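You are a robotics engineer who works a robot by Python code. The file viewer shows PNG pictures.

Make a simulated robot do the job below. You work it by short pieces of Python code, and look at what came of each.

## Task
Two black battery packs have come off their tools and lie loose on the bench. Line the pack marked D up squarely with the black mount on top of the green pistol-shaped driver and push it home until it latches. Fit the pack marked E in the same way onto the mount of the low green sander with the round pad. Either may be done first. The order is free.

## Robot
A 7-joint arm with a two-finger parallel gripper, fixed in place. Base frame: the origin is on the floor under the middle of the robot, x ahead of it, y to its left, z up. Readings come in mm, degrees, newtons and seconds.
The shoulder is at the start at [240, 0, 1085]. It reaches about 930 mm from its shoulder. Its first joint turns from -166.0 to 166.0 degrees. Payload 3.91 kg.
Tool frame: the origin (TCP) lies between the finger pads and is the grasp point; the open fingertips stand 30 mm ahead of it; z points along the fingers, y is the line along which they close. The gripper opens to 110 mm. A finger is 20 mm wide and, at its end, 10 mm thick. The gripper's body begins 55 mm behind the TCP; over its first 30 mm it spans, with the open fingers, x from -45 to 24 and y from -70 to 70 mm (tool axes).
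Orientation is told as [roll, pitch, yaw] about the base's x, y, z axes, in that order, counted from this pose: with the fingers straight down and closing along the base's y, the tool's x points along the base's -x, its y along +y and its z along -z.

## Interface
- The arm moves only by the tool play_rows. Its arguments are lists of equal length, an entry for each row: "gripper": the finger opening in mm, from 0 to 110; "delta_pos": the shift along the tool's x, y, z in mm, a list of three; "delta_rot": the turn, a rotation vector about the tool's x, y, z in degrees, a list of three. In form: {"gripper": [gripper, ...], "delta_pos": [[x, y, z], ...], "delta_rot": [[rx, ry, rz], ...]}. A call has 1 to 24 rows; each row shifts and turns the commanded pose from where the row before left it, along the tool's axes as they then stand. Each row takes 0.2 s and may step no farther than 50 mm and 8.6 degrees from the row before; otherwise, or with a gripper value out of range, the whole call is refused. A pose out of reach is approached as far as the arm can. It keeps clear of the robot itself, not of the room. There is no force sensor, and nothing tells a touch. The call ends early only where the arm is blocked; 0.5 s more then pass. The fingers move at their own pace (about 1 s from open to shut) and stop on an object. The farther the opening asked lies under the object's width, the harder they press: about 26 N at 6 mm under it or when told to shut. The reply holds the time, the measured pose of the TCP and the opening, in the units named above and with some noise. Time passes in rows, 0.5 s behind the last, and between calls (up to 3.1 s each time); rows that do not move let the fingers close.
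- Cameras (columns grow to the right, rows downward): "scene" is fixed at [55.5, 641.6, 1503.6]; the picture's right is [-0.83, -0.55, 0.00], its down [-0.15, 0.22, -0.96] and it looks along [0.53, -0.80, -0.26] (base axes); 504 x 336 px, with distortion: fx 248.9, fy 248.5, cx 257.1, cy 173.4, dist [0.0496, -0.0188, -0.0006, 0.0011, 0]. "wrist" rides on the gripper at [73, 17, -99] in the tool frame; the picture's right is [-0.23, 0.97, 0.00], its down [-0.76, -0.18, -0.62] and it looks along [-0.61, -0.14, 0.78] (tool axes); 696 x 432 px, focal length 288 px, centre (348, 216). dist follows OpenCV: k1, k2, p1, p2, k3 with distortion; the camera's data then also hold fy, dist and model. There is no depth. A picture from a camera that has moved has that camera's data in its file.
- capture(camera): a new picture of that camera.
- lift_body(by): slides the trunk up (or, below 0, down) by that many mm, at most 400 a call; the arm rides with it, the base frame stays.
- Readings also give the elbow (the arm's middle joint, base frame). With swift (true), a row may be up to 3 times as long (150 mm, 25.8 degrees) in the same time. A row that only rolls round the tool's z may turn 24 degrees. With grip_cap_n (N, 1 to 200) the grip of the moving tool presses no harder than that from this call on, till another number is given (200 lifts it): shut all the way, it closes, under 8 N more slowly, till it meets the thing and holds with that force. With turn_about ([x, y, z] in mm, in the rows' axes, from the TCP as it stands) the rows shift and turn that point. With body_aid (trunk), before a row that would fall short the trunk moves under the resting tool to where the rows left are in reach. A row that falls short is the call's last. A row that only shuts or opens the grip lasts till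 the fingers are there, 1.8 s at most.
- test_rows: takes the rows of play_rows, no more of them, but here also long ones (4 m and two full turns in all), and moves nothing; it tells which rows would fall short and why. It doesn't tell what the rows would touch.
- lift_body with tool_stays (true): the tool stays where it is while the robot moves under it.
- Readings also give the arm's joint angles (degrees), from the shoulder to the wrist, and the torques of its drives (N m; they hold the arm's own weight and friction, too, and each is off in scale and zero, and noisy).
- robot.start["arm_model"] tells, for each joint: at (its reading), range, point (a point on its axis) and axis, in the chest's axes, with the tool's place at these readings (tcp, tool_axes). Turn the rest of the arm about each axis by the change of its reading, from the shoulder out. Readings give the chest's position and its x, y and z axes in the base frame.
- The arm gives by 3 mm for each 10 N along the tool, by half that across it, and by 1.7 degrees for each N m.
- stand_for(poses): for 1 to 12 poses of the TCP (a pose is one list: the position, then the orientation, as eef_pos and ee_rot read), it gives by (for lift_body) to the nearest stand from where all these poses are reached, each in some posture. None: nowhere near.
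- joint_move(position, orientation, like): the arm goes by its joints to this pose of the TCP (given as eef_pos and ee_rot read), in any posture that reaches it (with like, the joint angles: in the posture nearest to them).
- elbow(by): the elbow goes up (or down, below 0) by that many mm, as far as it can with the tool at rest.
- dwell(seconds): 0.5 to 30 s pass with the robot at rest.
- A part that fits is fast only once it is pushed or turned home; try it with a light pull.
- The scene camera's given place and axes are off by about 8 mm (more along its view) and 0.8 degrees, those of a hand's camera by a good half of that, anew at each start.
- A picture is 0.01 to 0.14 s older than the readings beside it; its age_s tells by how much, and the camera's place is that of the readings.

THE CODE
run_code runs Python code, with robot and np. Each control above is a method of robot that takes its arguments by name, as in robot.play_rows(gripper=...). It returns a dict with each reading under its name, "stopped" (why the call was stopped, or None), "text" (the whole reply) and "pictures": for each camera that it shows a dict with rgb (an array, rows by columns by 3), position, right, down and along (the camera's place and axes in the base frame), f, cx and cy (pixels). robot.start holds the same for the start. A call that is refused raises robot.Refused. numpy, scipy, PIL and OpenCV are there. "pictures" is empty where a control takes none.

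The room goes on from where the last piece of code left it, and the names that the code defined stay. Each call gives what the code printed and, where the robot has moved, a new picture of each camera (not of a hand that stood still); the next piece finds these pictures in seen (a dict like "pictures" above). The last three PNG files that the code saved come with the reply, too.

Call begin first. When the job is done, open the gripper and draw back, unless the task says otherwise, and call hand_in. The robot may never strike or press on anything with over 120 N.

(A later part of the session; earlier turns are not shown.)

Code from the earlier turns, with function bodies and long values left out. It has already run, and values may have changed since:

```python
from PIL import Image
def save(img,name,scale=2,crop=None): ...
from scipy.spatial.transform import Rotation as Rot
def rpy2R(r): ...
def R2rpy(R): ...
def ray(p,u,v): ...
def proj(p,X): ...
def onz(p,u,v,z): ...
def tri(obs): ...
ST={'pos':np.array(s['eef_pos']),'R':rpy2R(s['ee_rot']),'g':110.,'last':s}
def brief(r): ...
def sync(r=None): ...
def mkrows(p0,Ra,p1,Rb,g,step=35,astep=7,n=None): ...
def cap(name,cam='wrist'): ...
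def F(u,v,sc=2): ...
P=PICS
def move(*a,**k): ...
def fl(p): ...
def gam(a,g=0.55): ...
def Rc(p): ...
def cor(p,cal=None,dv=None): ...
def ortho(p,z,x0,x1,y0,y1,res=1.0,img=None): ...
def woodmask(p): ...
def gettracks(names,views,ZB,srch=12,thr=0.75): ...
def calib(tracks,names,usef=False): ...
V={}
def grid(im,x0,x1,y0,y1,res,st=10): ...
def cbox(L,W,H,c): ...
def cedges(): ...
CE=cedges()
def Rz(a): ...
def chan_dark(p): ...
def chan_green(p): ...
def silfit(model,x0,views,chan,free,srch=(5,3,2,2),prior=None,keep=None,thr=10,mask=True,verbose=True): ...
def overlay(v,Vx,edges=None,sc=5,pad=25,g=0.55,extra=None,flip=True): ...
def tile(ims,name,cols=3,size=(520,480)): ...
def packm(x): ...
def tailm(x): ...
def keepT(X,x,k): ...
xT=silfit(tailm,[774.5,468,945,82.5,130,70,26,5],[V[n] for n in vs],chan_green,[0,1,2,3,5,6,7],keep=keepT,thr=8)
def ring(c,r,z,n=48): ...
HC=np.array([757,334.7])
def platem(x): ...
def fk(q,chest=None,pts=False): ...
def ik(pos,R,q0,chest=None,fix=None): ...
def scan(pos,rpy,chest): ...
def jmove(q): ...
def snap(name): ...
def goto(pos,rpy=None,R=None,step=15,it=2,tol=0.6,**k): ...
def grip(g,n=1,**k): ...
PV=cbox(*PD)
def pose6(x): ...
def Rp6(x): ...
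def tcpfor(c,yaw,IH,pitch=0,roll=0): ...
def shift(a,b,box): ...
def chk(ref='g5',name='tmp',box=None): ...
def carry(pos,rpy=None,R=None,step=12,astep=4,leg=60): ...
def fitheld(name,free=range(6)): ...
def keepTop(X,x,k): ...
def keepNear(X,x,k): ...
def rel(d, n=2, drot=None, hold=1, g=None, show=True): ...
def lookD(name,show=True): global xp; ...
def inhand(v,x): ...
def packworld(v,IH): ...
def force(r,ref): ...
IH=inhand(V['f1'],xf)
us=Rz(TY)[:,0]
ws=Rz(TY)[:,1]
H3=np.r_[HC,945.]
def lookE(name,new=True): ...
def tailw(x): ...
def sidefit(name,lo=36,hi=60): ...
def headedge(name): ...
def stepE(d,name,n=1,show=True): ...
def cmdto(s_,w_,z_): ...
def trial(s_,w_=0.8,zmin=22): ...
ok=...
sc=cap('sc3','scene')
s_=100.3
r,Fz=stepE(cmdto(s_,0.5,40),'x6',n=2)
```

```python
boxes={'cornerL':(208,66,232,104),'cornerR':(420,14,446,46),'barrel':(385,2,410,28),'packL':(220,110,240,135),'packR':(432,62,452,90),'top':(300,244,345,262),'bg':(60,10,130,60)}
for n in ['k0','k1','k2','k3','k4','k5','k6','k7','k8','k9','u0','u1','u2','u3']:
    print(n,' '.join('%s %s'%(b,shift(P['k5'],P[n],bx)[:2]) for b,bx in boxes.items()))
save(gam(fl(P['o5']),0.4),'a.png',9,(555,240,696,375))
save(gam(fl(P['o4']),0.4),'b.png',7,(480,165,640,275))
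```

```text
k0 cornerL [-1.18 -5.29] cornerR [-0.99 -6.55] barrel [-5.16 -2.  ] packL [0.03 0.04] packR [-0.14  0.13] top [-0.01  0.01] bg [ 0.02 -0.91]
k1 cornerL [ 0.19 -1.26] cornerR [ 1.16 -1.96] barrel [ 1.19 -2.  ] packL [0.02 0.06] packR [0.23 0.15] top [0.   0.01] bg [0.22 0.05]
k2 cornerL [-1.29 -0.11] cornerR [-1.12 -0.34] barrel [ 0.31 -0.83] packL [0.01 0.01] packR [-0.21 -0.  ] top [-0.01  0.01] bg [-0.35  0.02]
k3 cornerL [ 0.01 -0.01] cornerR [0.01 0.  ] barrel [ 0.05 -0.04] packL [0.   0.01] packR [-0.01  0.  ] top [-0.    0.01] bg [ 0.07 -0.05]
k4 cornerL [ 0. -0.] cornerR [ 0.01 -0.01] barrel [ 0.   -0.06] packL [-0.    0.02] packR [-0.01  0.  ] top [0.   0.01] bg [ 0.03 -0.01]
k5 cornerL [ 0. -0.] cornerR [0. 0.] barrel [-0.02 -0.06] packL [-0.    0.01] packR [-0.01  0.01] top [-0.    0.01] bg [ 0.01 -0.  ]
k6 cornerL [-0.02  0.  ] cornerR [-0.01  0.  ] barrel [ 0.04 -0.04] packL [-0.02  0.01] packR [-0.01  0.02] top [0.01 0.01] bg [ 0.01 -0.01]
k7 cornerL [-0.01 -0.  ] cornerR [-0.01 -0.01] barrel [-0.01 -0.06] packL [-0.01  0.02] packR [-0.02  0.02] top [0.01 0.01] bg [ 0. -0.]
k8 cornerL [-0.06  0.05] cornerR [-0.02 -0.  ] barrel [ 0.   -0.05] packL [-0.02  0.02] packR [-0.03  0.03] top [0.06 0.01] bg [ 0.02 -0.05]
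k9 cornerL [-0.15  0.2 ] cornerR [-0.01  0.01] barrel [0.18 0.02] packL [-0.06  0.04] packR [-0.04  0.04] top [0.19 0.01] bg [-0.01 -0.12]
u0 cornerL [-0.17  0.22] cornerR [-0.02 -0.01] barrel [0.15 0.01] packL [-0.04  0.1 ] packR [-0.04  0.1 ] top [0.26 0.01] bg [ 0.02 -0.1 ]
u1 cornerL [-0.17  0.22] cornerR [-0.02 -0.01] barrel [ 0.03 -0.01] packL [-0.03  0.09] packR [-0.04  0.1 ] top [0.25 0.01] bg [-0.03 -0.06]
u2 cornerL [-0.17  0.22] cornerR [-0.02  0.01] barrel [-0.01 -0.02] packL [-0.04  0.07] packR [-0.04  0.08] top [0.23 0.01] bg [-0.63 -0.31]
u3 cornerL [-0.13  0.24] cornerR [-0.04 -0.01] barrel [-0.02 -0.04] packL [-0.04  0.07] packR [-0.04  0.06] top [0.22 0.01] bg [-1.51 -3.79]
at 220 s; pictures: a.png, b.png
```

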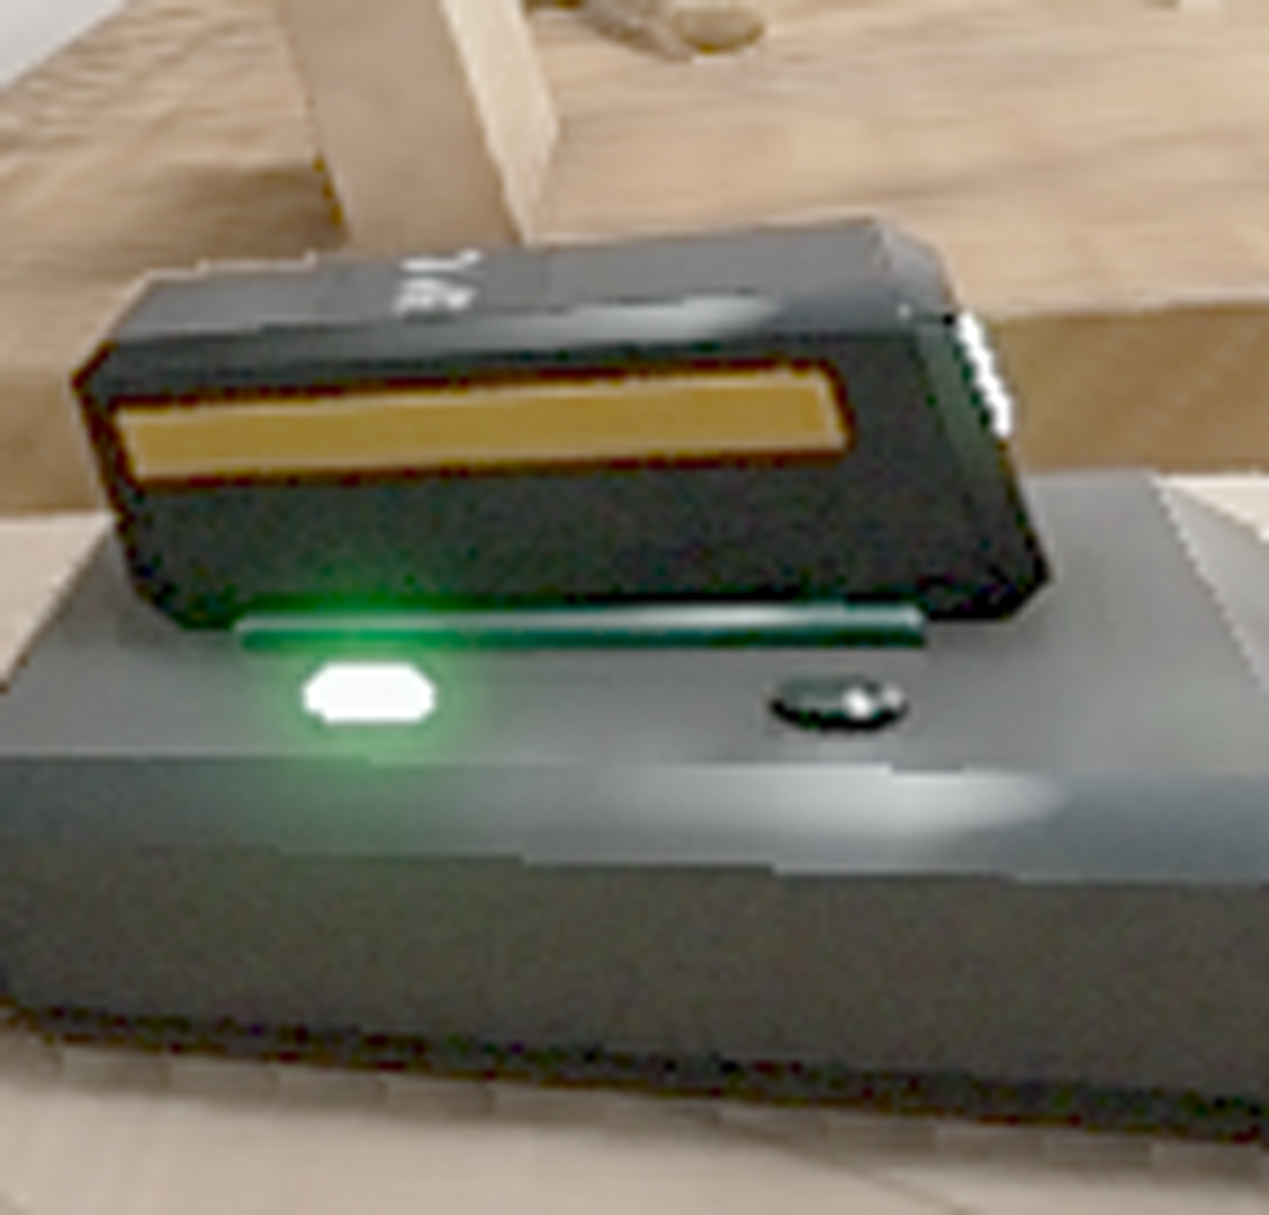

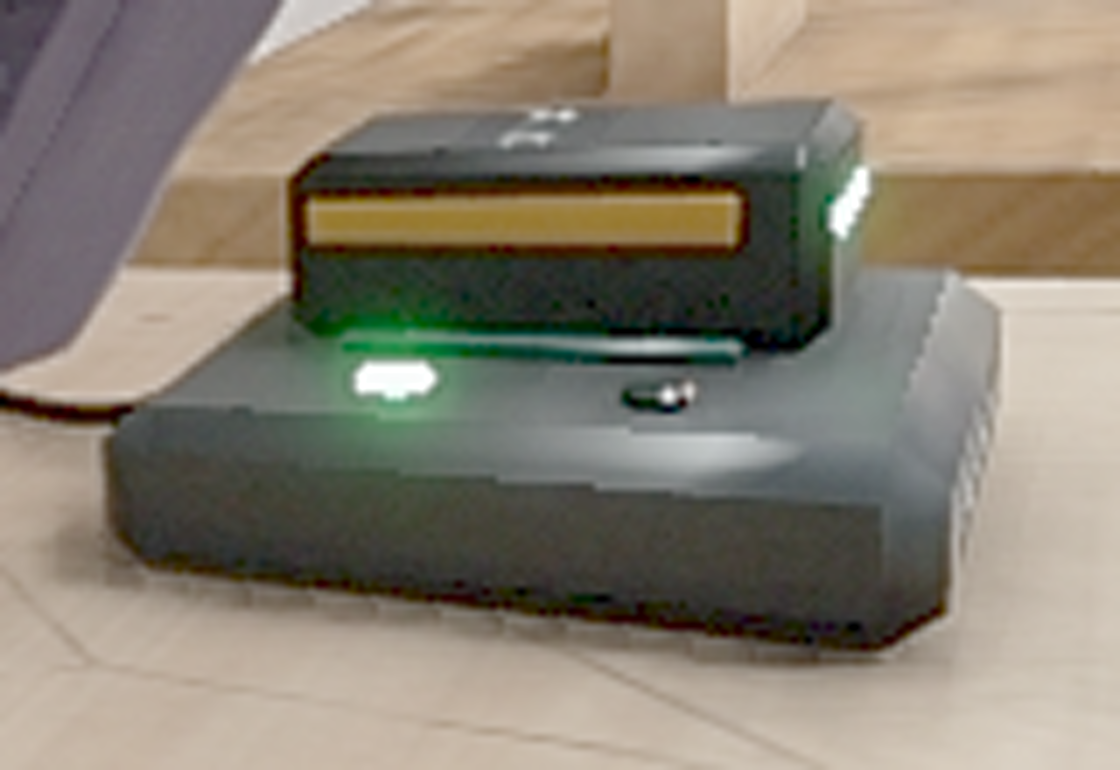

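```python
r=rel(cmdto(118,0.8,62),n=6)
v=snap('y0');x0=packworld(v,IH)
Rp=Rp6(x0)
def held3(z):
    Rr=Rp@Rot.from_euler('y',z[2],degrees=True).as_matrix();return PV@Rr.T+x0[:3]+Rp@[z[0],0,z[1]]
z=silfit(held3,[0,0.8,1.0],[v],chan_dark,range(3),srch=(5,3,2),thr=15)
print('slip along, up, pitch',z)
# label-based check
print(shift(P['f4'],P['y0'],(300,218,345,252)),shift(P['f4'],P['y0'],(388,205,422,240)))
im=overlay(v,held3(z),CE,sc=2,pad=300,g=0.6,extra=[(tailm(xT),None),(ring(HC,37,997),None),(ring(HC,62,902),None)]);Image.fromarray(im).save('a.png')
```

```text
cmd [ 770.2   444.01 1007.  ] meas [770.1, 444.1, 1008.1] [-0.2, 0.3, 83.0] gap 72.0 tau [-1.26, 28.47, 7.93, 1.07, -0.04, 0.21, -0.09] 
n 213 med 0.24 x [0.15 0.84 2.12]
slip along, up, pitch [0.15 0.84 2.12]
[0.78 3.66 0.94] [1.02 3.27 0.94]
at 221 s; pictures: scene, wrist, a.png
```

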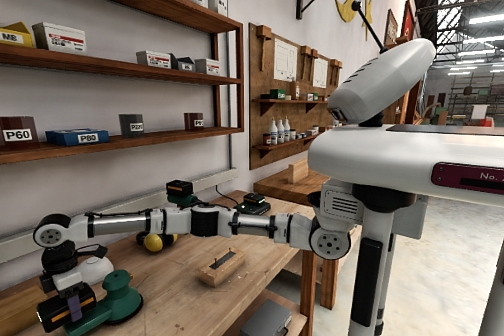

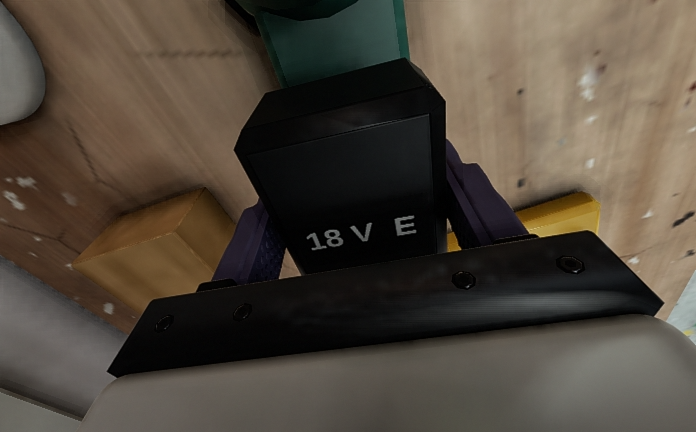

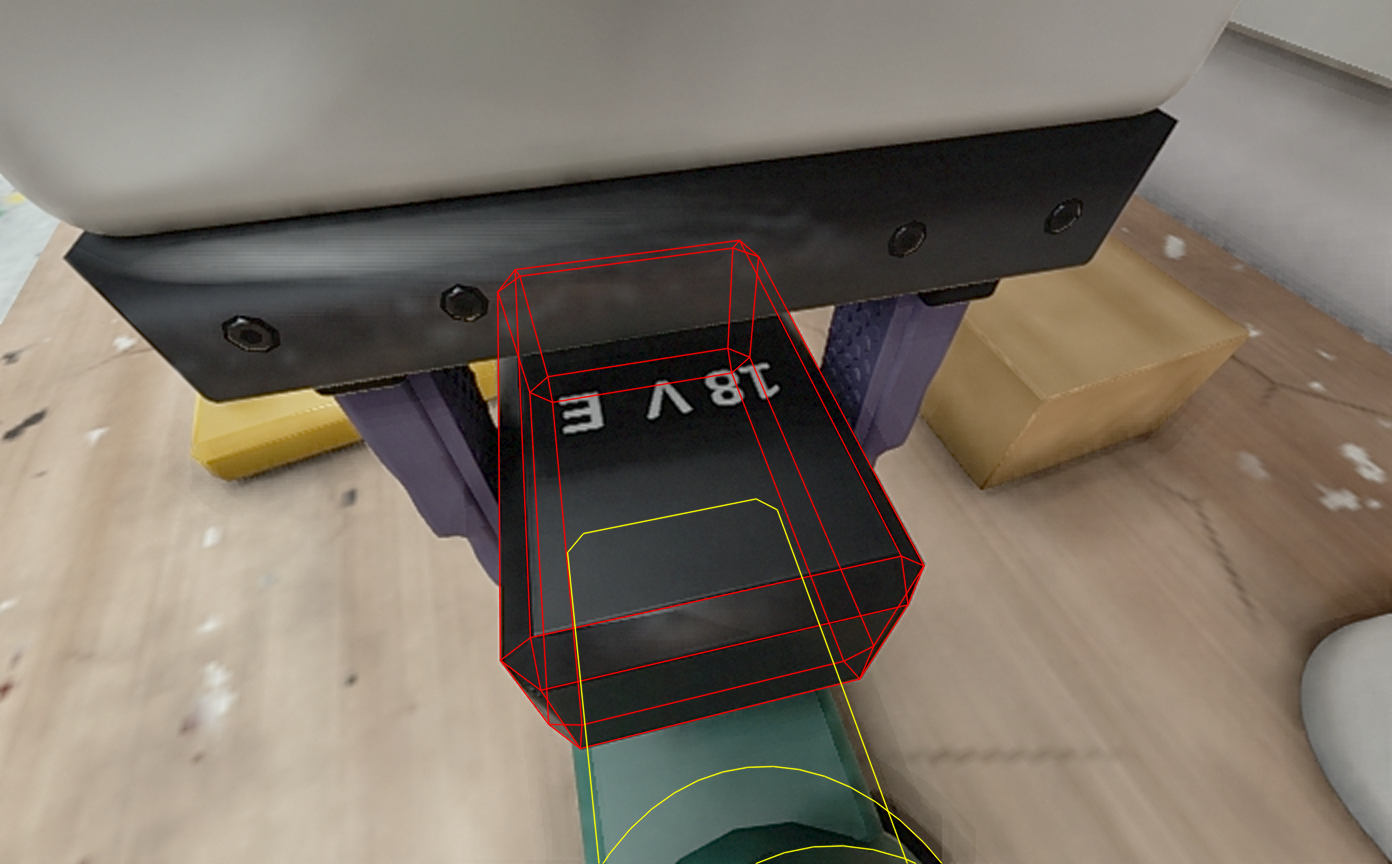

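```python
Rr=Rp@Rot.from_euler('y',z[2],degrees=True).as_matrix();e_=Rot.from_matrix(Rr).as_euler('xyz',degrees=True)
IH=inhand(v,np.r_[x0[:3]+Rp@[z[0],0,z[1]],e_[::-1]]);print(e_)
r=rel([0,0,0],n=2,drot=-e_[1]*ws)
P['f4']=snap('y1');print(packworld(V['y1'],IH));sidefit('y1',50,68)
def trial(s_,w_=0.8,zmin=26,zc=34.2,top=56):
    print('--- trial',s_)
    stepE(cmdto(s_,w_,top),'x0',n=4)
    stepE(cmdto(s_,w_,zc),'x1',n=8)
    r,Fz=stepE(cmdto(s_,w_,zmin),'x3',n=4)
    stepE(cmdto(s_,w_,zc),'x4',n=4)
    r,Fz=stepE(cmdto(s_,w_,zc+5.5),'x5',n=3)
    return Fz[2]<-3.5
for s_ in (119,124,129):
    ok=trial(s_)
    if ok: break
print(ok)
```

```text
[ 0.12  2.18 82.51]
cmd [ 770.2   444.01 1007.  ] meas [771.2, 444.7, 1009.4] [-0.1, -2.0, 83.1] gap 72.0 tau [-1.38, 27.68, 8.48, 0.65, 0.08, 0.24, -0.12] 
[ 769.86  453.11 1000.98   82.57   -0.07    0.32]
n 18 med 0.31 x [3.5]
   side offset of pack from tail -1.2195085143198479
--- trial 119
cmd s 119.0 w 0.8 z 56.0 | meas s 119.9 w -0.4 z 55.8 | cam s 118.2 w 2.0 gap 23.0 | F s -0.0 w -0.3 z -0.8 | tau6 0.07 label [ 0.01 -0.  ] gap 72.0 
cmd s 119.0 w 0.8 z 34.2 | meas s 119.7 w 0.6 z 36.2 | cam s 117.7 w 1.1 gap 2.8 | F s -0.7 w 0.3 z 0.4 | tau6 0.25 label [ 0.01 -0.  ] gap 72.0 
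cmd s 119.0 w 0.8 z 26.0 | meas s 119.5 w 0.5 z 34.0 | cam s 119.0 w 1.1 gap -0.1 | F s -0.5 w -0.4 z 12.9 | tau6 0.06 label [ 0.01 -0.  ] gap 72.0 
cmd s 119.0 w 0.8 z 34.2 | meas s 119.6 w 0.4 z 34.1 | cam s 118.9 w 1.4 gap 1.2 | F s -0.0 w 0.1 z 0.5 | tau6 0.08 label [ 0.01 -0.  ] gap 72.0 
cmd s 119.0 w 0.8 z 39.7 | meas s 119.4 w -0.8 z 41.0 | cam s 119.1 w 1.1 gap 6.2 | F s -0.3 w 0.0 z -0.2 | tau6 0.14 label [ 0.01 -0.  ] gap 72.0 
--- trial 124
cmd s 124.0 w 0.8 z 56.0 | meas s 123.3 w -0.6 z 56.0 | cam s 122.6 w 0.7 gap 22.8 | F s -0.5 w 0.1 z 0.5 | tau6 0.18 label [ 0.01 -0.  ] gap 72.0 
cmd s 124.0 w 0.8 z 34.2 | meas s 123.7 w 0.0 z 35.6 | cam s 124.3 w 0.2 gap 1.0 | F s -0.6 w 0.9 z 0.9 | tau6 0.27 label [0.01 0.  ] gap 72.0 
cmd s 124.0 w 0.8 z 26.0 | meas s 124.0 w 0.1 z 33.9 | cam s 124.9 w 2.7 gap -0.4 | F s 0.1 w -0.3 z 13.0 | tau6 -0.03 label [0.01 0.  ] gap 72.0 
cmd s 124.0 w 0.8 z 34.2 | meas s 124.1 w -0.6 z 35.5 | cam s 123.2 w 2.1 gap 1.3 | F s -0.1 w 0.1 z -0.3 | tau6 0.11 label [0.01 0.01] gap 72.0 
cmd s 124.0 w 0.8 z 39.7 | meas s 124.3 w -0.9 z 41.7 | cam s 123.9 w 2.0 gap 7.7 | F s -1.0 w 0.8 z 1.2 | tau6 0.30 label [0.01 0.  ] gap 72.0 
--- trial 129
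cmd s 129.0 w 0.8 z 56.0 | meas s 129.1 w 1.5 z 56.8 | cam s 128.3 w 2.2 gap 23.5 | F s -0.1 w 0.3 z 0.1 | tau6 0.12 label [0.01 0.  ] gap 72.0 
cmd s 129.0 w 0.8 z 34.2 | meas s 129.2 w 0.3 z 35.7 | cam s 127.9 w 3.0 gap 1.5 | F s -0.1 w 0.3 z 0.3 | tau6 0.14 label [0.01 0.01] gap 72.0 
cmd s 129.0 w 0.8 z 26.0 | meas s 128.4 w 0.4 z 33.2 | cam s 128.8 w 3.0 gap 0.6 | F s 1.5 w 0.3 z 12.9 | tau6 -0.26 label [ 0.01 -0.  ] gap 72.0 
cmd s 129.0 w 0.8 z 34.2 | meas s 128.7 w -0.4 z 35.7 | cam s 128.0 w 1.3 gap 0.6 | F s -0.4 w 0.3 z -0.4 | tau6 0.18 label [0.01 0.  ] gap 72.0 
cmd s 129.0 w 0.8 z 39.7 | meas s 128.4 w 1.6 z 40.5 | cam s 129.1 w 2.1 gap 7.1 | F s -0.7 w 0.4 z 1.0 | tau6 0.27 label [0.01 0.01] gap 72.0 
False
at 242 s; pictures: scene, wrist
```

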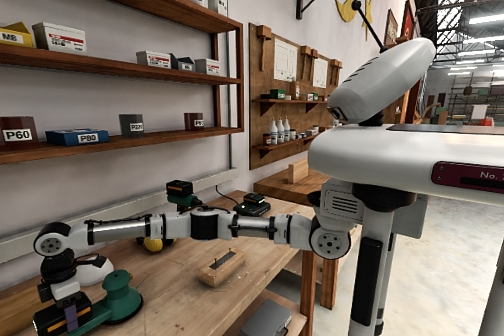

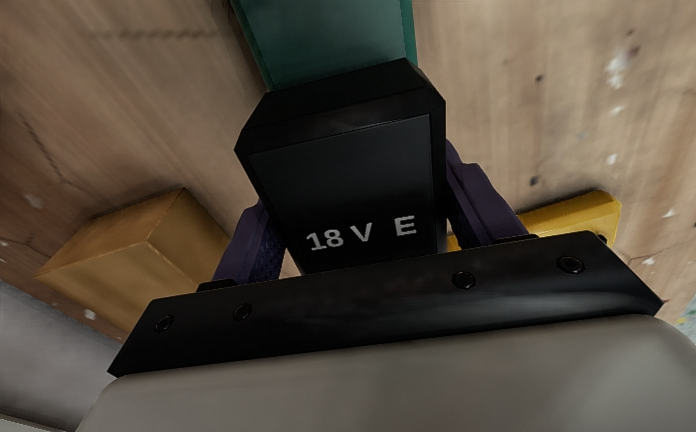

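```python
stepE(cmdto(129,1.2,31.5),'x1',n=4)
for s_ in (123,117,111,106,102,99,97,95,93):
    r,Fz=stepE(cmdto(s_,1.2,31.0 if s_>104 else 29),'x2',n=3)
    if Fz@us>11: break
sc=cap('sc3','scene');save(gam(sc['rgb'],0.7),'b.png',8,(35,240,165,336))
Image.fromarray(lookE('x2',False)).save('a.png')
```

```text
cmd s 129.0 w 1.2 z 31.5 | meas s 130.0 w 0.5 z 34.9 | cam s 129.3 w 2.8 gap -0.1 | F s -0.7 w 0.7 z 2.9 | tau6 0.27 label [0.01 0.  ] gap 72.0 
cmd s 123.0 w 1.2 z 31.0 | meas s 124.2 w 1.3 z 34.8 | cam s 123.4 w 2.1 gap 1.1 | F s 1.4 w 0.1 z 4.9 | tau6 -0.23 label [ 0. -0.] gap 72.0 
cmd s 117.0 w 1.2 z 31.0 | meas s 117.5 w -0.2 z 33.8 | cam s 115.8 w 2.4 gap 0.9 | F s 2.1 w 0.2 z 7.1 | tau6 -0.39 label [0.01 0.  ] gap 72.0 
cmd s 111.0 w 1.2 z 31.0 | meas s 112.7 w -0.1 z 34.5 | cam s 110.9 w 0.1 gap -0.3 | F s 0.5 w 0.5 z 5.7 | tau6 0.00 label [0.02 0.  ] gap 72.0 
cmd s 106.0 w 1.2 z 31.0 | meas s 106.6 w 2.1 z 34.1 | cam s 106.4 w 1.3 gap 0.2 | F s 0.7 w 0.4 z 5.5 | tau6 -0.06 label [0.01 0.  ] gap 72.0 
cmd s 102.0 w 1.2 z 29.0 | meas s 103.8 w 0.2 z 35.9 | cam s 102.0 w 1.9 gap -0.0 | F s 1.1 w 0.6 z 9.6 | tau6 -0.15 label [0.01 0.  ] gap 72.0 
cmd s 99.0 w 1.2 z 29.0 | meas s 99.9 w 1.1 z 35.0 | cam s 99.8 w 2.4 gap 0.7 | F s 3.4 w 0.3 z 9.4 | tau6 -0.64 label [0.01 0.01] gap 72.0 
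cmd s 97.0 w 1.2 z 29.0 | meas s 99.9 w 1.4 z 35.0 | cam s 99.8 w 2.7 gap 0.7 | F s 8.0 w 0.3 z 9.6 | tau6 -1.51 label [ 0.01 -0.  ] gap 72.0 
cmd s 95.0 w 1.2 z 29.0 | meas s 100.4 w 2.6 z 34.0 | cam s 99.0 w 4.8 gap 0.4 | F s 10.2 w 0.8 z 10.9 | tau6 -1.93 label [ 0.02 -0.  ] gap 72.0 
cmd s 93.0 w 1.2 z 29.0 | meas s 98.3 w 0.8 z 34.0 | cam s 98.6 w 4.1 gap 0.2 | F s 14.9 w 1.1 z 11.3 | tau6 -2.88 label [ 0.02 -0.01] gap 72.0 
   pack s,w,gap 98.55732626724007 4.115020710111776 0.24263404965126867 ypr [82.67 -0.41  0.41]
at 251 s; pictures: scene, wrist, b.png, a.png
```

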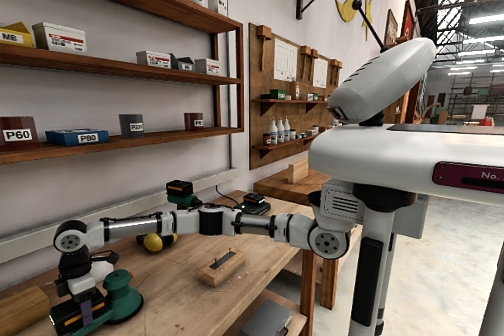

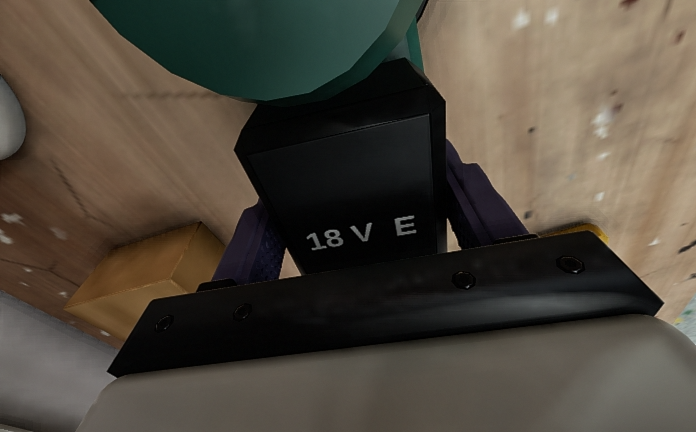

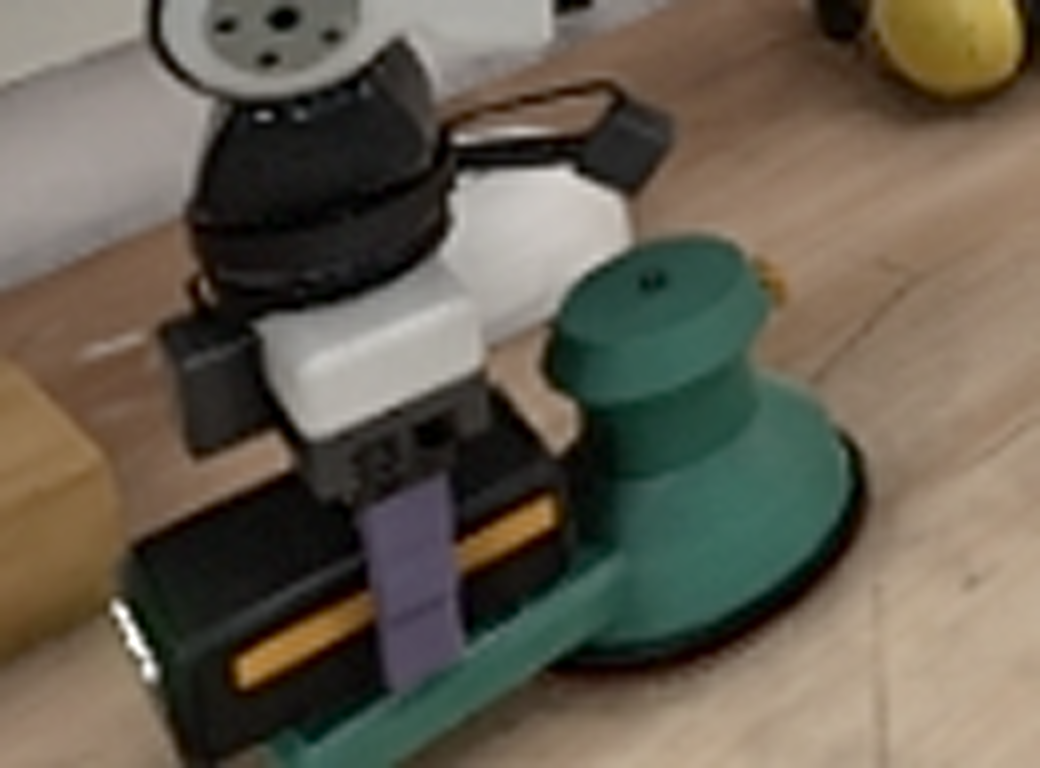

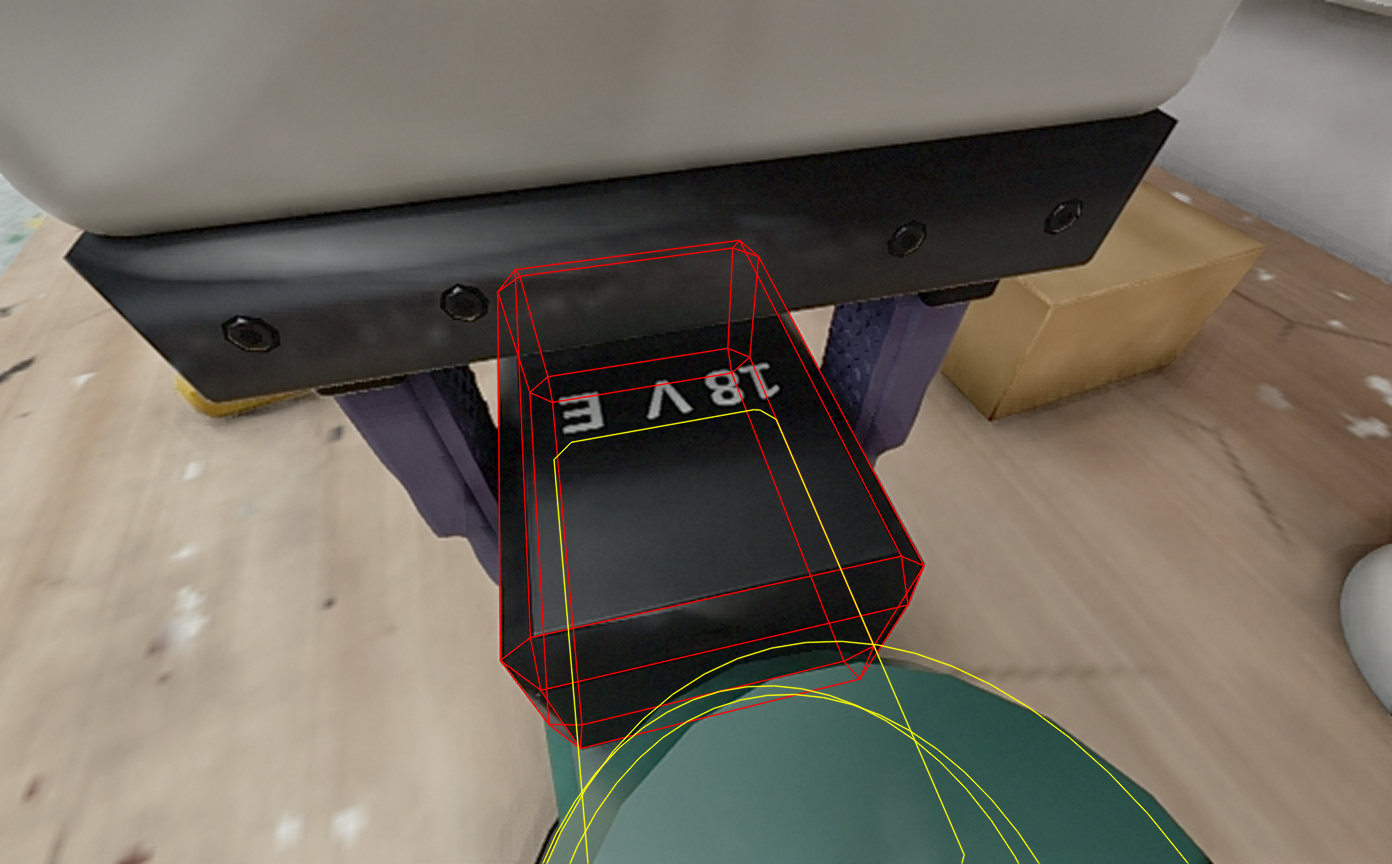

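```python
stepE(cmdto(99,1.2,33.5),'x4',n=4)
r,Fz=stepE(cmdto(99.5,1.2,37),'x5',n=2)
r,Fz=stepE(cmdto(100,1.2,40),'x6',n=2)
if Fz[2]>-3.5:
    r=rel(cmdto(115,1.2,62),n=6)
    r=carry(cmdto(115,120,62)+ST['pos'])
    v=snap('y2')
    Image.fromarray(lookE('y2',False)).save('a.png')
```

```text
cmd s 99.0 w 1.2 z 33.5 | meas s 98.3 w 0.9 z 34.7 | cam s 98.6 w 1.5 gap 0.6 | F s -0.9 w 0.3 z 0.8 | tau6 0.29 label [ 0.02 -0.  ] gap 72.0 
cmd s 99.5 w 1.2 z 37.0 | meas s 99.7 w -0.5 z 39.8 | cam s 98.1 w 0.9 gap 4.1 | F s -0.3 w -0.1 z -0.2 | tau6 0.11 label [ 0.02 -0.  ] gap 72.0 
cmd s 100.0 w 1.2 z 40.0 | meas s 100.6 w -1.1 z 42.1 | cam s 100.0 w 1.0 gap 7.7 | F s -0.2 w 0.2 z -0.2 | tau6 0.13 label [ 0.01 -0.  ] gap 72.0 
cmd [ 769.42  441.08 1007.  ] meas [769.5, 441.2, 1008.6] [0.0, -1.9, 83.0] gap 72.0 tau [-0.89, 27.88, 8.36, 1.5, -0.07, 0.18, -0.04] 
t 257.8 pos [653.1, 457.3, 1009.6] rot [-0.1, -1.9, 82.8] gap 72.0 stopped None
   q [-10.6, 85.1, -76.6, 75.9, 81.7, -99.7, 2.2] tau [-1.69, 24.21, 11.25, 0.82, 0.05, 0.11, -0.14] elbow [586.3, 99.6, 1148.6] trunk [-676.0, 6.0]
   pack s,w,gap 114.57495201428965 120.07925025467308 29.845464632823063 ypr [82.46 -0.05  0.3 ]
at 258 s; pictures: scene, wrist, a.png
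```

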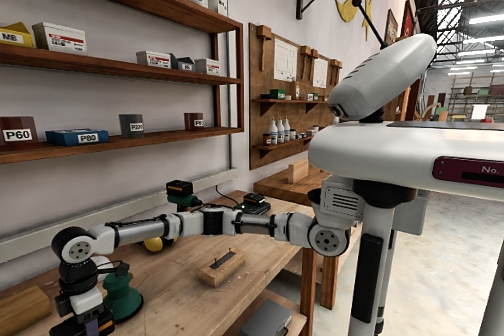

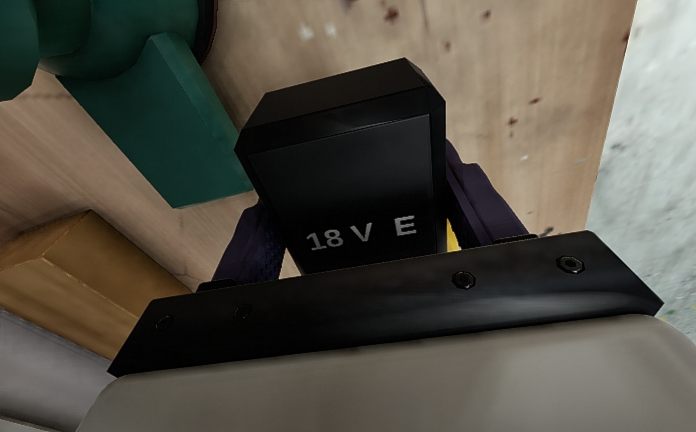

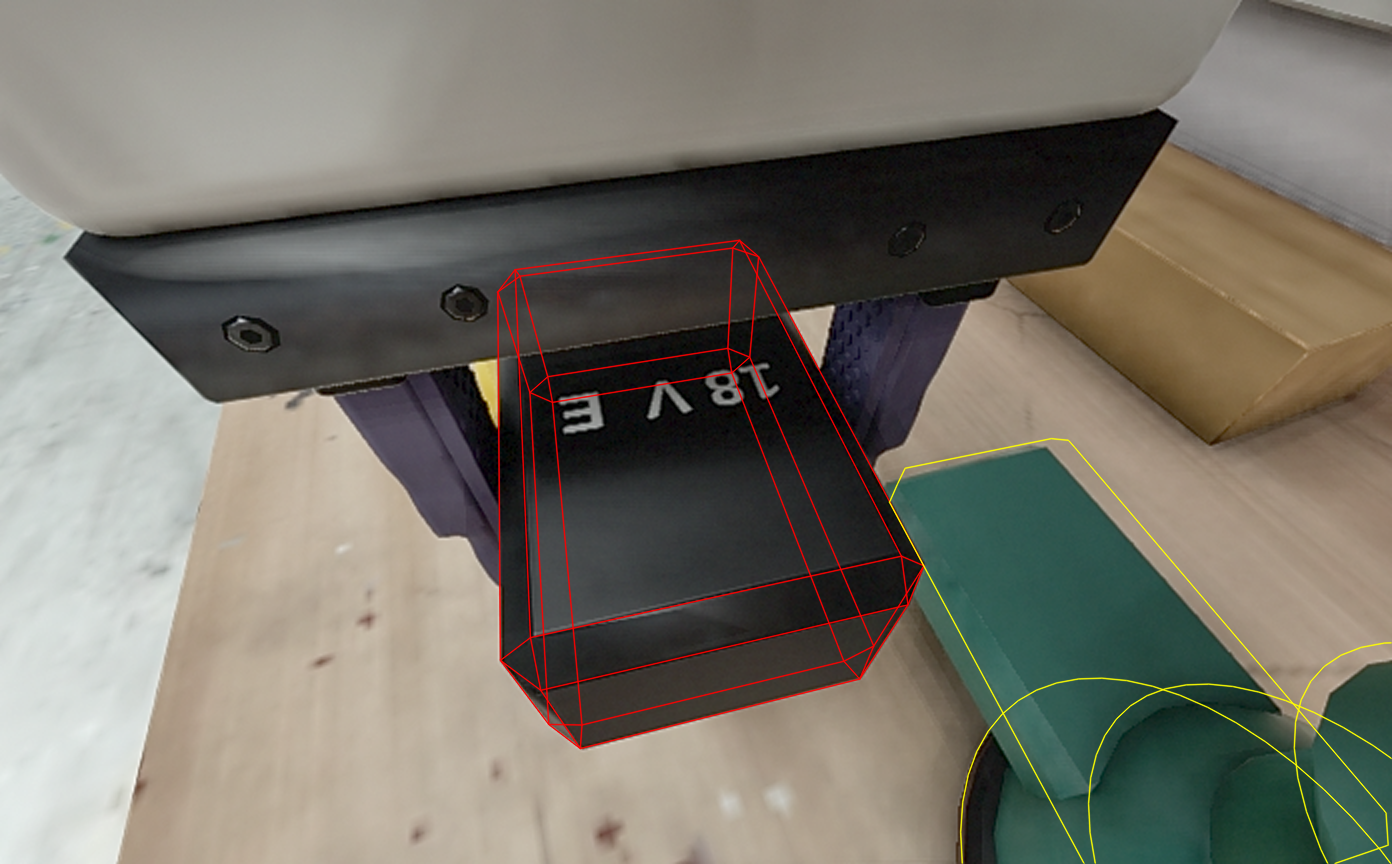

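```python
r=carry(cmdto(120,150,85)+ST['pos']);snap('y3')
def sanderm(x):
    # x: axis x,y, yaw
    z=xT.copy();z[:2]=np.array(x[:2])+135.3*Rz(x[2])[:2,0];z[3]=x[2];return tailm(z)
def padm(x): return np.r_[ring(x[:2],62.3,900.3),ring(x[:2],62.3,903)]
xS=np.array([757.5,333,86.])
def keepS(X,x,k):
    d=X-np.r_[x[:2],0];return d@Rz(x[2])[:,0]>68 and d@Rz(x[2])[:,1]<25
xS=silfit(sanderm,xS,[V['y2'],V['y3']],chan_green,range(3),keep=keepS,srch=(8,5,3,2),thr=8,prior=lambda z:(z-[757.5,333,86])*0.3)
tile([overlay(V[n],sanderm(xS),None,sc=3,pad=70,extra=[(padm(xS),None),(ring(xS[:2],37,997),None),(ring(xS[:2],45,945),None)]) for n in('y2','y3')],'a.png',2,(780,780))
```

```text
t 259.1 pos [622.9, 464.2, 1031.4] rot [-0.1, -1.9, 82.9] gap 72.0 stopped None
   q [-11.8, 86.1, -74.9, 79.5, 82.9, -102.1, 6.9] tau [-0.97, 23.32, 11.4, 0.59, 0.07, 0.19, -0.14] elbow [583.9, 107.1, 1152.7] trunk [-676.0, 6.0]
n 170 med 0.26 x [753.96 332.47  85.79]
at 259 s; pictures: scene, wrist, a.png
```

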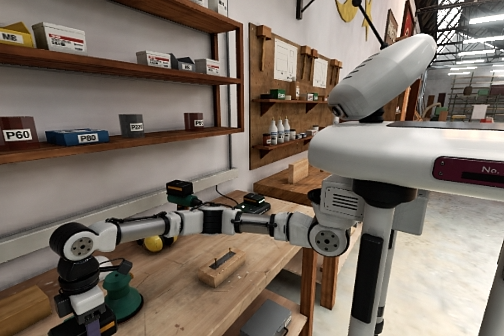

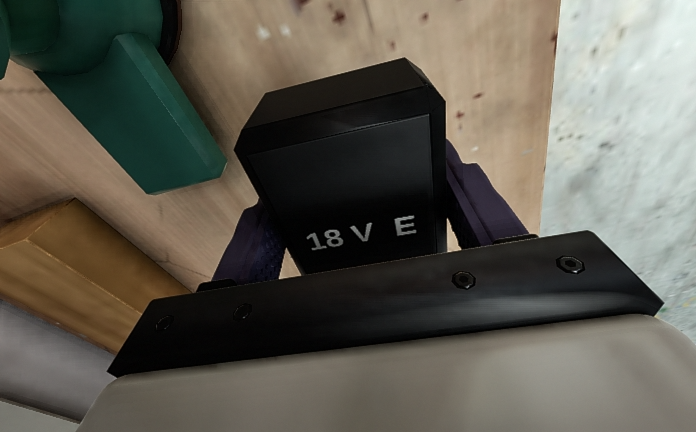

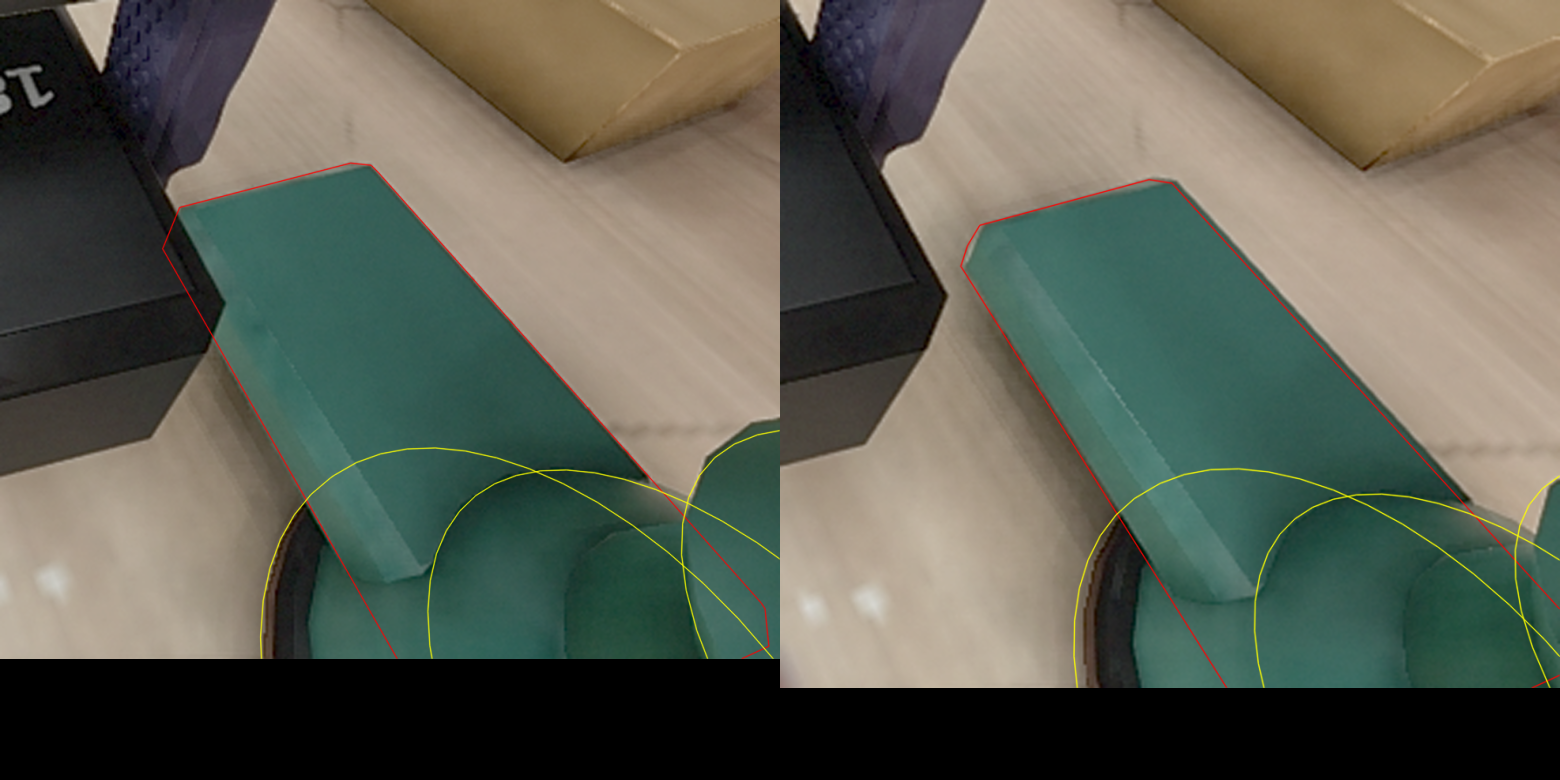

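```python
dy=xS[2]-packworld(V['y3'],IH)[3]
H3=np.r_[xS[:2],945.];HC=xS[:2].copy();TY=xS[2];us=Rz(TY)[:,0];ws=Rz(TY)[:,1]
xT[:2]=HC+135.3*us[:2];xT[3]=TY
r=rel([0,0,0],n=2,drot=[0,0,dy])
carry(cmdto(112,-1,66)+ST['pos'])
snap('y4');ref=np.array(ST['last']['joint torques']);print(packworld(V['y4'],IH));sidefit('y4',48,64)
for s_ in (101,106,111):
    ok=trial(s_,w_=-1,zmin=22,top=66)
    if ok: break
print(ok)
Image.fromarray(lookE('x3',False)).save('a.png')
```

```text
cmd [ 622.46  464.95 1030.  ] meas [623.1, 464.3, 1031.3] [-0.5, -2.1, 86.3] gap 72.0 tau [-1.11, 23.5, 11.23, 1.37, -0.06, 0.28, -0.08] 
t 265.5 pos [762.7, 436.2, 1011.7] rot [-0.5, -2.1, 86.3] gap 72.0 stopped None
   q [-13.8, 86.7, -74.0, 53.3, 78.0, -98.6, -20.7] tau [-1.29, 27.38, 8.82, 2.28, -0.05, 0.25, -0.04] elbow [579.5, 120.4, 1156.0] trunk [-676.0, 6.0]
[ 761.89  443.14 1002.55   85.84   -0.19   -0.03]
n 17 med 0.82 x [-1.22]
   side offset of pack from tail 1.438786108871487
--- trial 101
cmd s 101.0 w -1.0 z 66.0 | meas s 100.4 w -1.1 z 67.5 | cam s 100.1 w 1.1 gap 32.1 | F s -0.1 w 0.1 z 0.2 | tau6 0.28 label [0.02 0.01] gap 72.0 
cmd s 101.0 w -1.0 z 34.2 | meas s 100.5 w -1.1 z 33.8 | cam s 99.8 w -0.8 gap 0.6 | F s 0.6 w -0.2 z 0.2 | tau6 0.10 label [0.03 0.01] gap 72.0 
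cmd s 101.0 w -1.0 z 22.0 | meas s 101.2 w -0.1 z 33.7 | cam s 100.7 w 2.0 gap 0.4 | F s 2.2 w 0.0 z 22.2 | tau6 -0.32 label [0.02 0.02] gap 72.0 
cmd s 101.0 w -1.0 z 34.2 | meas s 100.6 w -1.4 z 35.9 | cam s 100.1 w 0.4 gap 0.9 | F s 0.3 w -0.2 z -0.4 | tau6 0.19 label [0.02 0.01] gap 72.0 
cmd s 101.0 w -1.0 z 39.7 | meas s 101.4 w 0.0 z 41.3 | cam s 100.1 w 1.2 gap 6.7 | F s 0.0 w 0.3 z 0.1 | tau6 0.26 label [0.03 0.01] gap 72.0 
--- trial 106
cmd s 106.0 w -1.0 z 66.0 | meas s 106.7 w -2.0 z 65.3 | cam s 105.6 w -1.3 gap 32.6 | F s 0.5 w -0.5 z -0.3 | tau6 0.11 label [0.03 0.01] gap 72.0 
cmd s 106.0 w -1.0 z 34.2 | meas s 105.3 w -0.3 z 35.9 | cam s 106.1 w 1.5 gap 1.8 | F s -0.2 w -0.1 z 0.3 | tau6 0.26 label [0.03 0.01] gap 72.0 
cmd s 106.0 w -1.0 z 22.0 | meas s 106.7 w 0.0 z 33.3 | cam s 104.7 w 2.1 gap -0.8 | F s 1.4 w -1.0 z 19.5 | tau6 -0.21 label [0.03 0.03] gap 72.0 
cmd s 106.0 w -1.0 z 34.2 | meas s 105.6 w -2.8 z 35.7 | cam s 104.7 w 0.1 gap 0.7 | F s -0.1 w -0.2 z -1.0 | tau6 0.27 label [0.04 0.03] gap 72.0 
cmd s 106.0 w -1.0 z 39.7 | meas s 106.0 w 0.8 z 41.1 | cam s 104.7 w 2.4 gap 6.6 | F s 0.2 w -0.7 z -0.4 | tau6 0.14 label [0.03 0.03] gap 72.0 
--- trial 111
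cmd s 111.0 w -1.0 z 66.0 | meas s 111.7 w -0.9 z 65.9 | cam s 110.6 w 0.6 gap 33.5 | F s 0.3 w -0.5 z -0.5 | tau6 0.14 label [0.03 0.02] gap 72.0 
cmd s 111.0 w -1.0 z 34.2 | meas s 111.1 w -1.4 z 36.2 | cam s 109.9 w 1.2 gap 0.5 | F s -0.4 w -0.2 z 0.2 | tau6 0.30 label [0.04 0.02] gap 72.0 
cmd s 111.0 w -1.0 z 22.0 | meas s 111.6 w -0.5 z 35.1 | cam s 110.5 w 2.6 gap -0.5 | F s -0.9 w 1.3 z 22.0 | tau6 0.40 label [0.05 0.06] gap 72.0 
cmd s 111.0 w -1.0 z 34.2 | meas s 111.4 w -0.7 z 35.2 | cam s 111.1 w 1.7 gap 0.4 | F s -0.6 w 0.2 z 0.3 | tau6 0.40 label [0.05 0.07] gap 72.0 
cmd s 111.0 w -1.0 z 39.7 | meas s 111.9 w -2.2 z 37.0 | cam s 110.9 w 0.6 gap 3.8 | F s -0.6 w -0.2 z -11.0 | tau6 0.43 label [ 0.01 -0.02] gap 72.0 
True
   pack s,w,gap 110.50031803598652 2.5822080314321587 -0.5494013863044991 ypr [85.83  0.03  0.23]
at 288 s; pictures: scene, wrist, a.png
```

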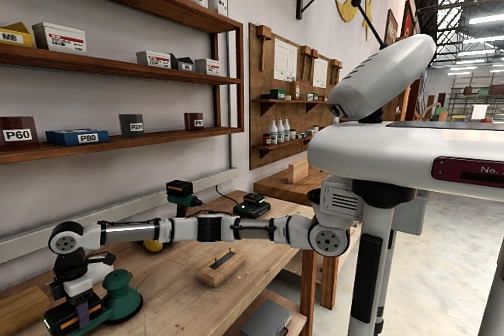

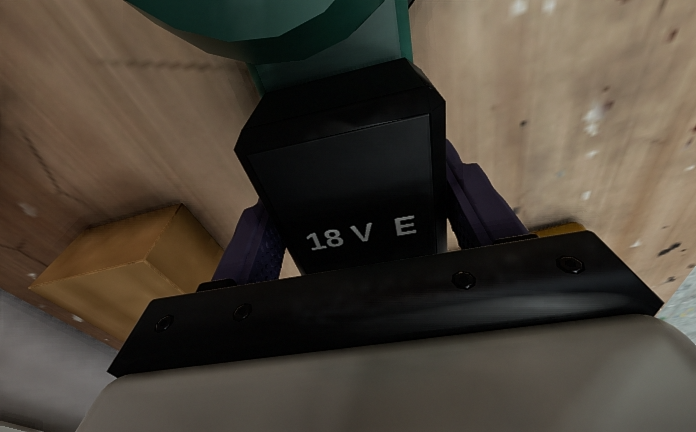

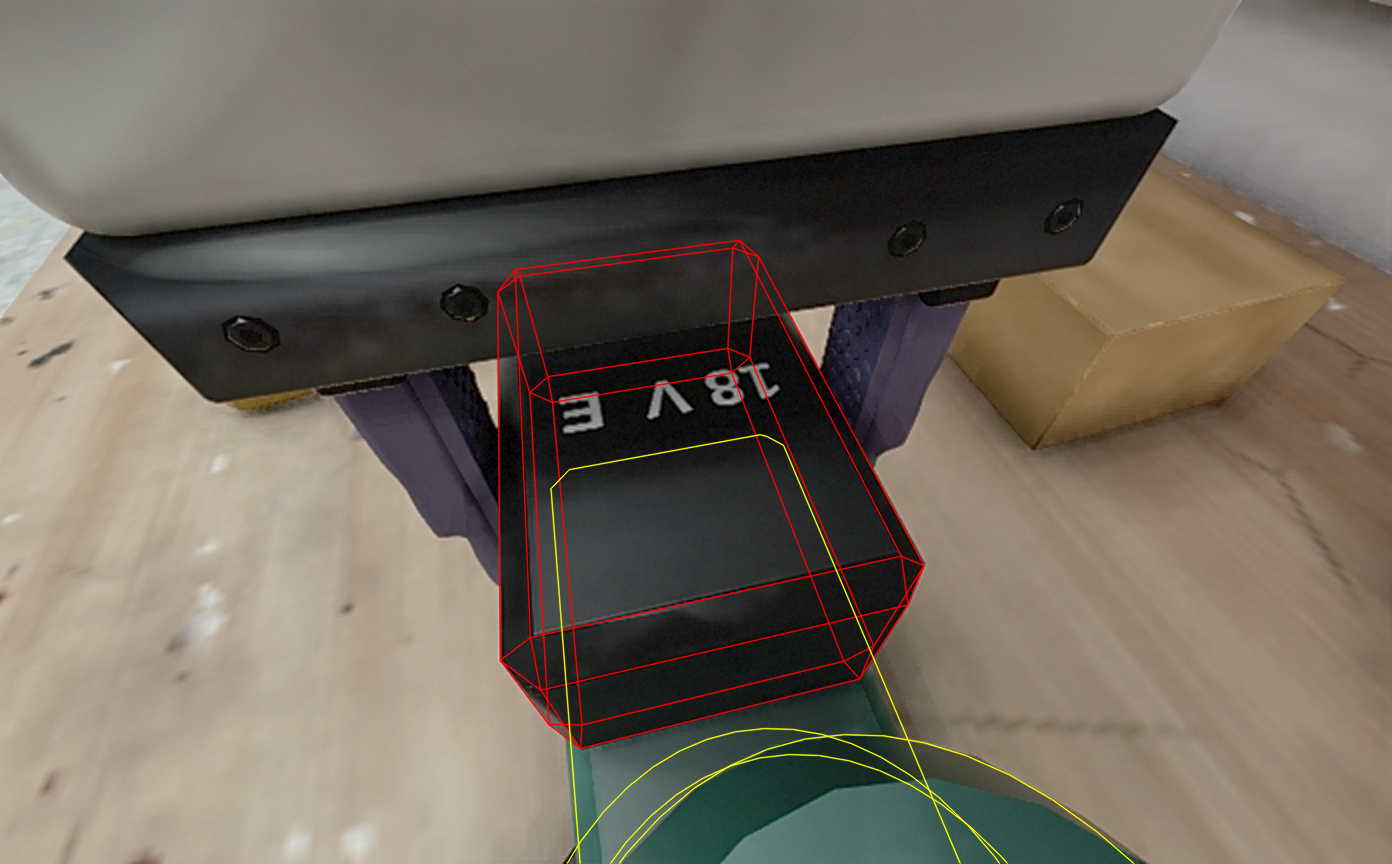

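```python
P['pull1']=P['x5'];P['push1']=P['x3'];P['touch1']=P['x1']
HB=(200,30,300,66);TB=(392,15,420,58);BG=(480,70,640,150)
def relm(a,b): print('   ',b,'vs',a,'head',shift(P[a],P[b],HB),'tail',shift(P[a],P[b],TB),'bench',shift(P[a],P[b],BG))
relm('pull1','push1');relm('pull1','touch1')
stepE(cmdto(111,-1,43),'z1',n=3);relm('pull1','z1')
stepE(cmdto(111,-1,34),'z2',n=6);relm('pull1','z2')
stepE(cmdto(111,-1,21),'z3',n=6);relm('pull1','z3')
stepE(cmdto(111,-1,32),'z4',n=5);relm('pull1','z4')
tile([gam(fl(P[n]),0.5)[250:,200:560] for n in('touch1','push1','z1','z4')],'a.png',2,(780,400))
```

```text
push1 vs pull1 head [-0.12  0.88  0.99] tail [ 0.03 -0.41  0.99] bench [-0.85  4.31  0.99]
    touch1 vs pull1 head [6.72 0.34 0.97] tail [ 3.11 -2.6   0.98] bench [1.4  4.18 0.99]
cmd s 111.0 w -1.0 z 43.0 | meas s 111.1 w -3.0 z 40.1 | cam s 111.3 w -0.8 gap 7.0 | F s 1.6 w -1.0 z -11.3 | tau6 -0.07 label [-0.15 -0.95] gap 72.1 
    z1 vs pull1 head [-3.1  -5.    0.96] tail [-0.84 -2.83  0.98] bench [-2.08 -3.53  0.98]
cmd s 111.0 w -1.0 z 34.0 | meas s 113.1 w -0.1 z 35.7 | cam s 112.1 w 0.9 gap 2.0 | F s 5.8 w -2.4 z -0.5 | tau6 -1.00 label [-0.18 -1.01] gap 72.0 
    z2 vs pull1 head [-3.36 -5.01  0.96] tail [-0.81 -2.25  0.98] bench [-1.13  4.05  0.98]
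cmd s 111.0 w -1.0 z 21.0 | meas s 113.5 w -0.8 z 34.7 | cam s 111.7 w -0.3 gap 0.8 | F s 3.1 w -3.2 z 20.5 | tau6 -0.69 label [-0.07 -0.2 ] gap 72.0 
    z3 vs pull1 head [-0.65  0.18  0.99] tail [-0.22 -0.14  0.99] bench [-1.    7.01  0.98]
cmd s 111.0 w -1.0 z 32.0 | meas s 111.7 w -1.0 z 35.0 | cam s 111.8 w -1.5 gap 1.2 | F s 3.0 w -1.8 z 2.5 | tau6 -0.45 label [-0.06 -0.17] gap 72.0 
    z4 vs pull1 head [-0.32  0.26  0.98] tail [-0.19 -0.2   0.99] bench [1.14 4.86 0.99]
at 293 s; pictures: scene, wrist, a.png
```

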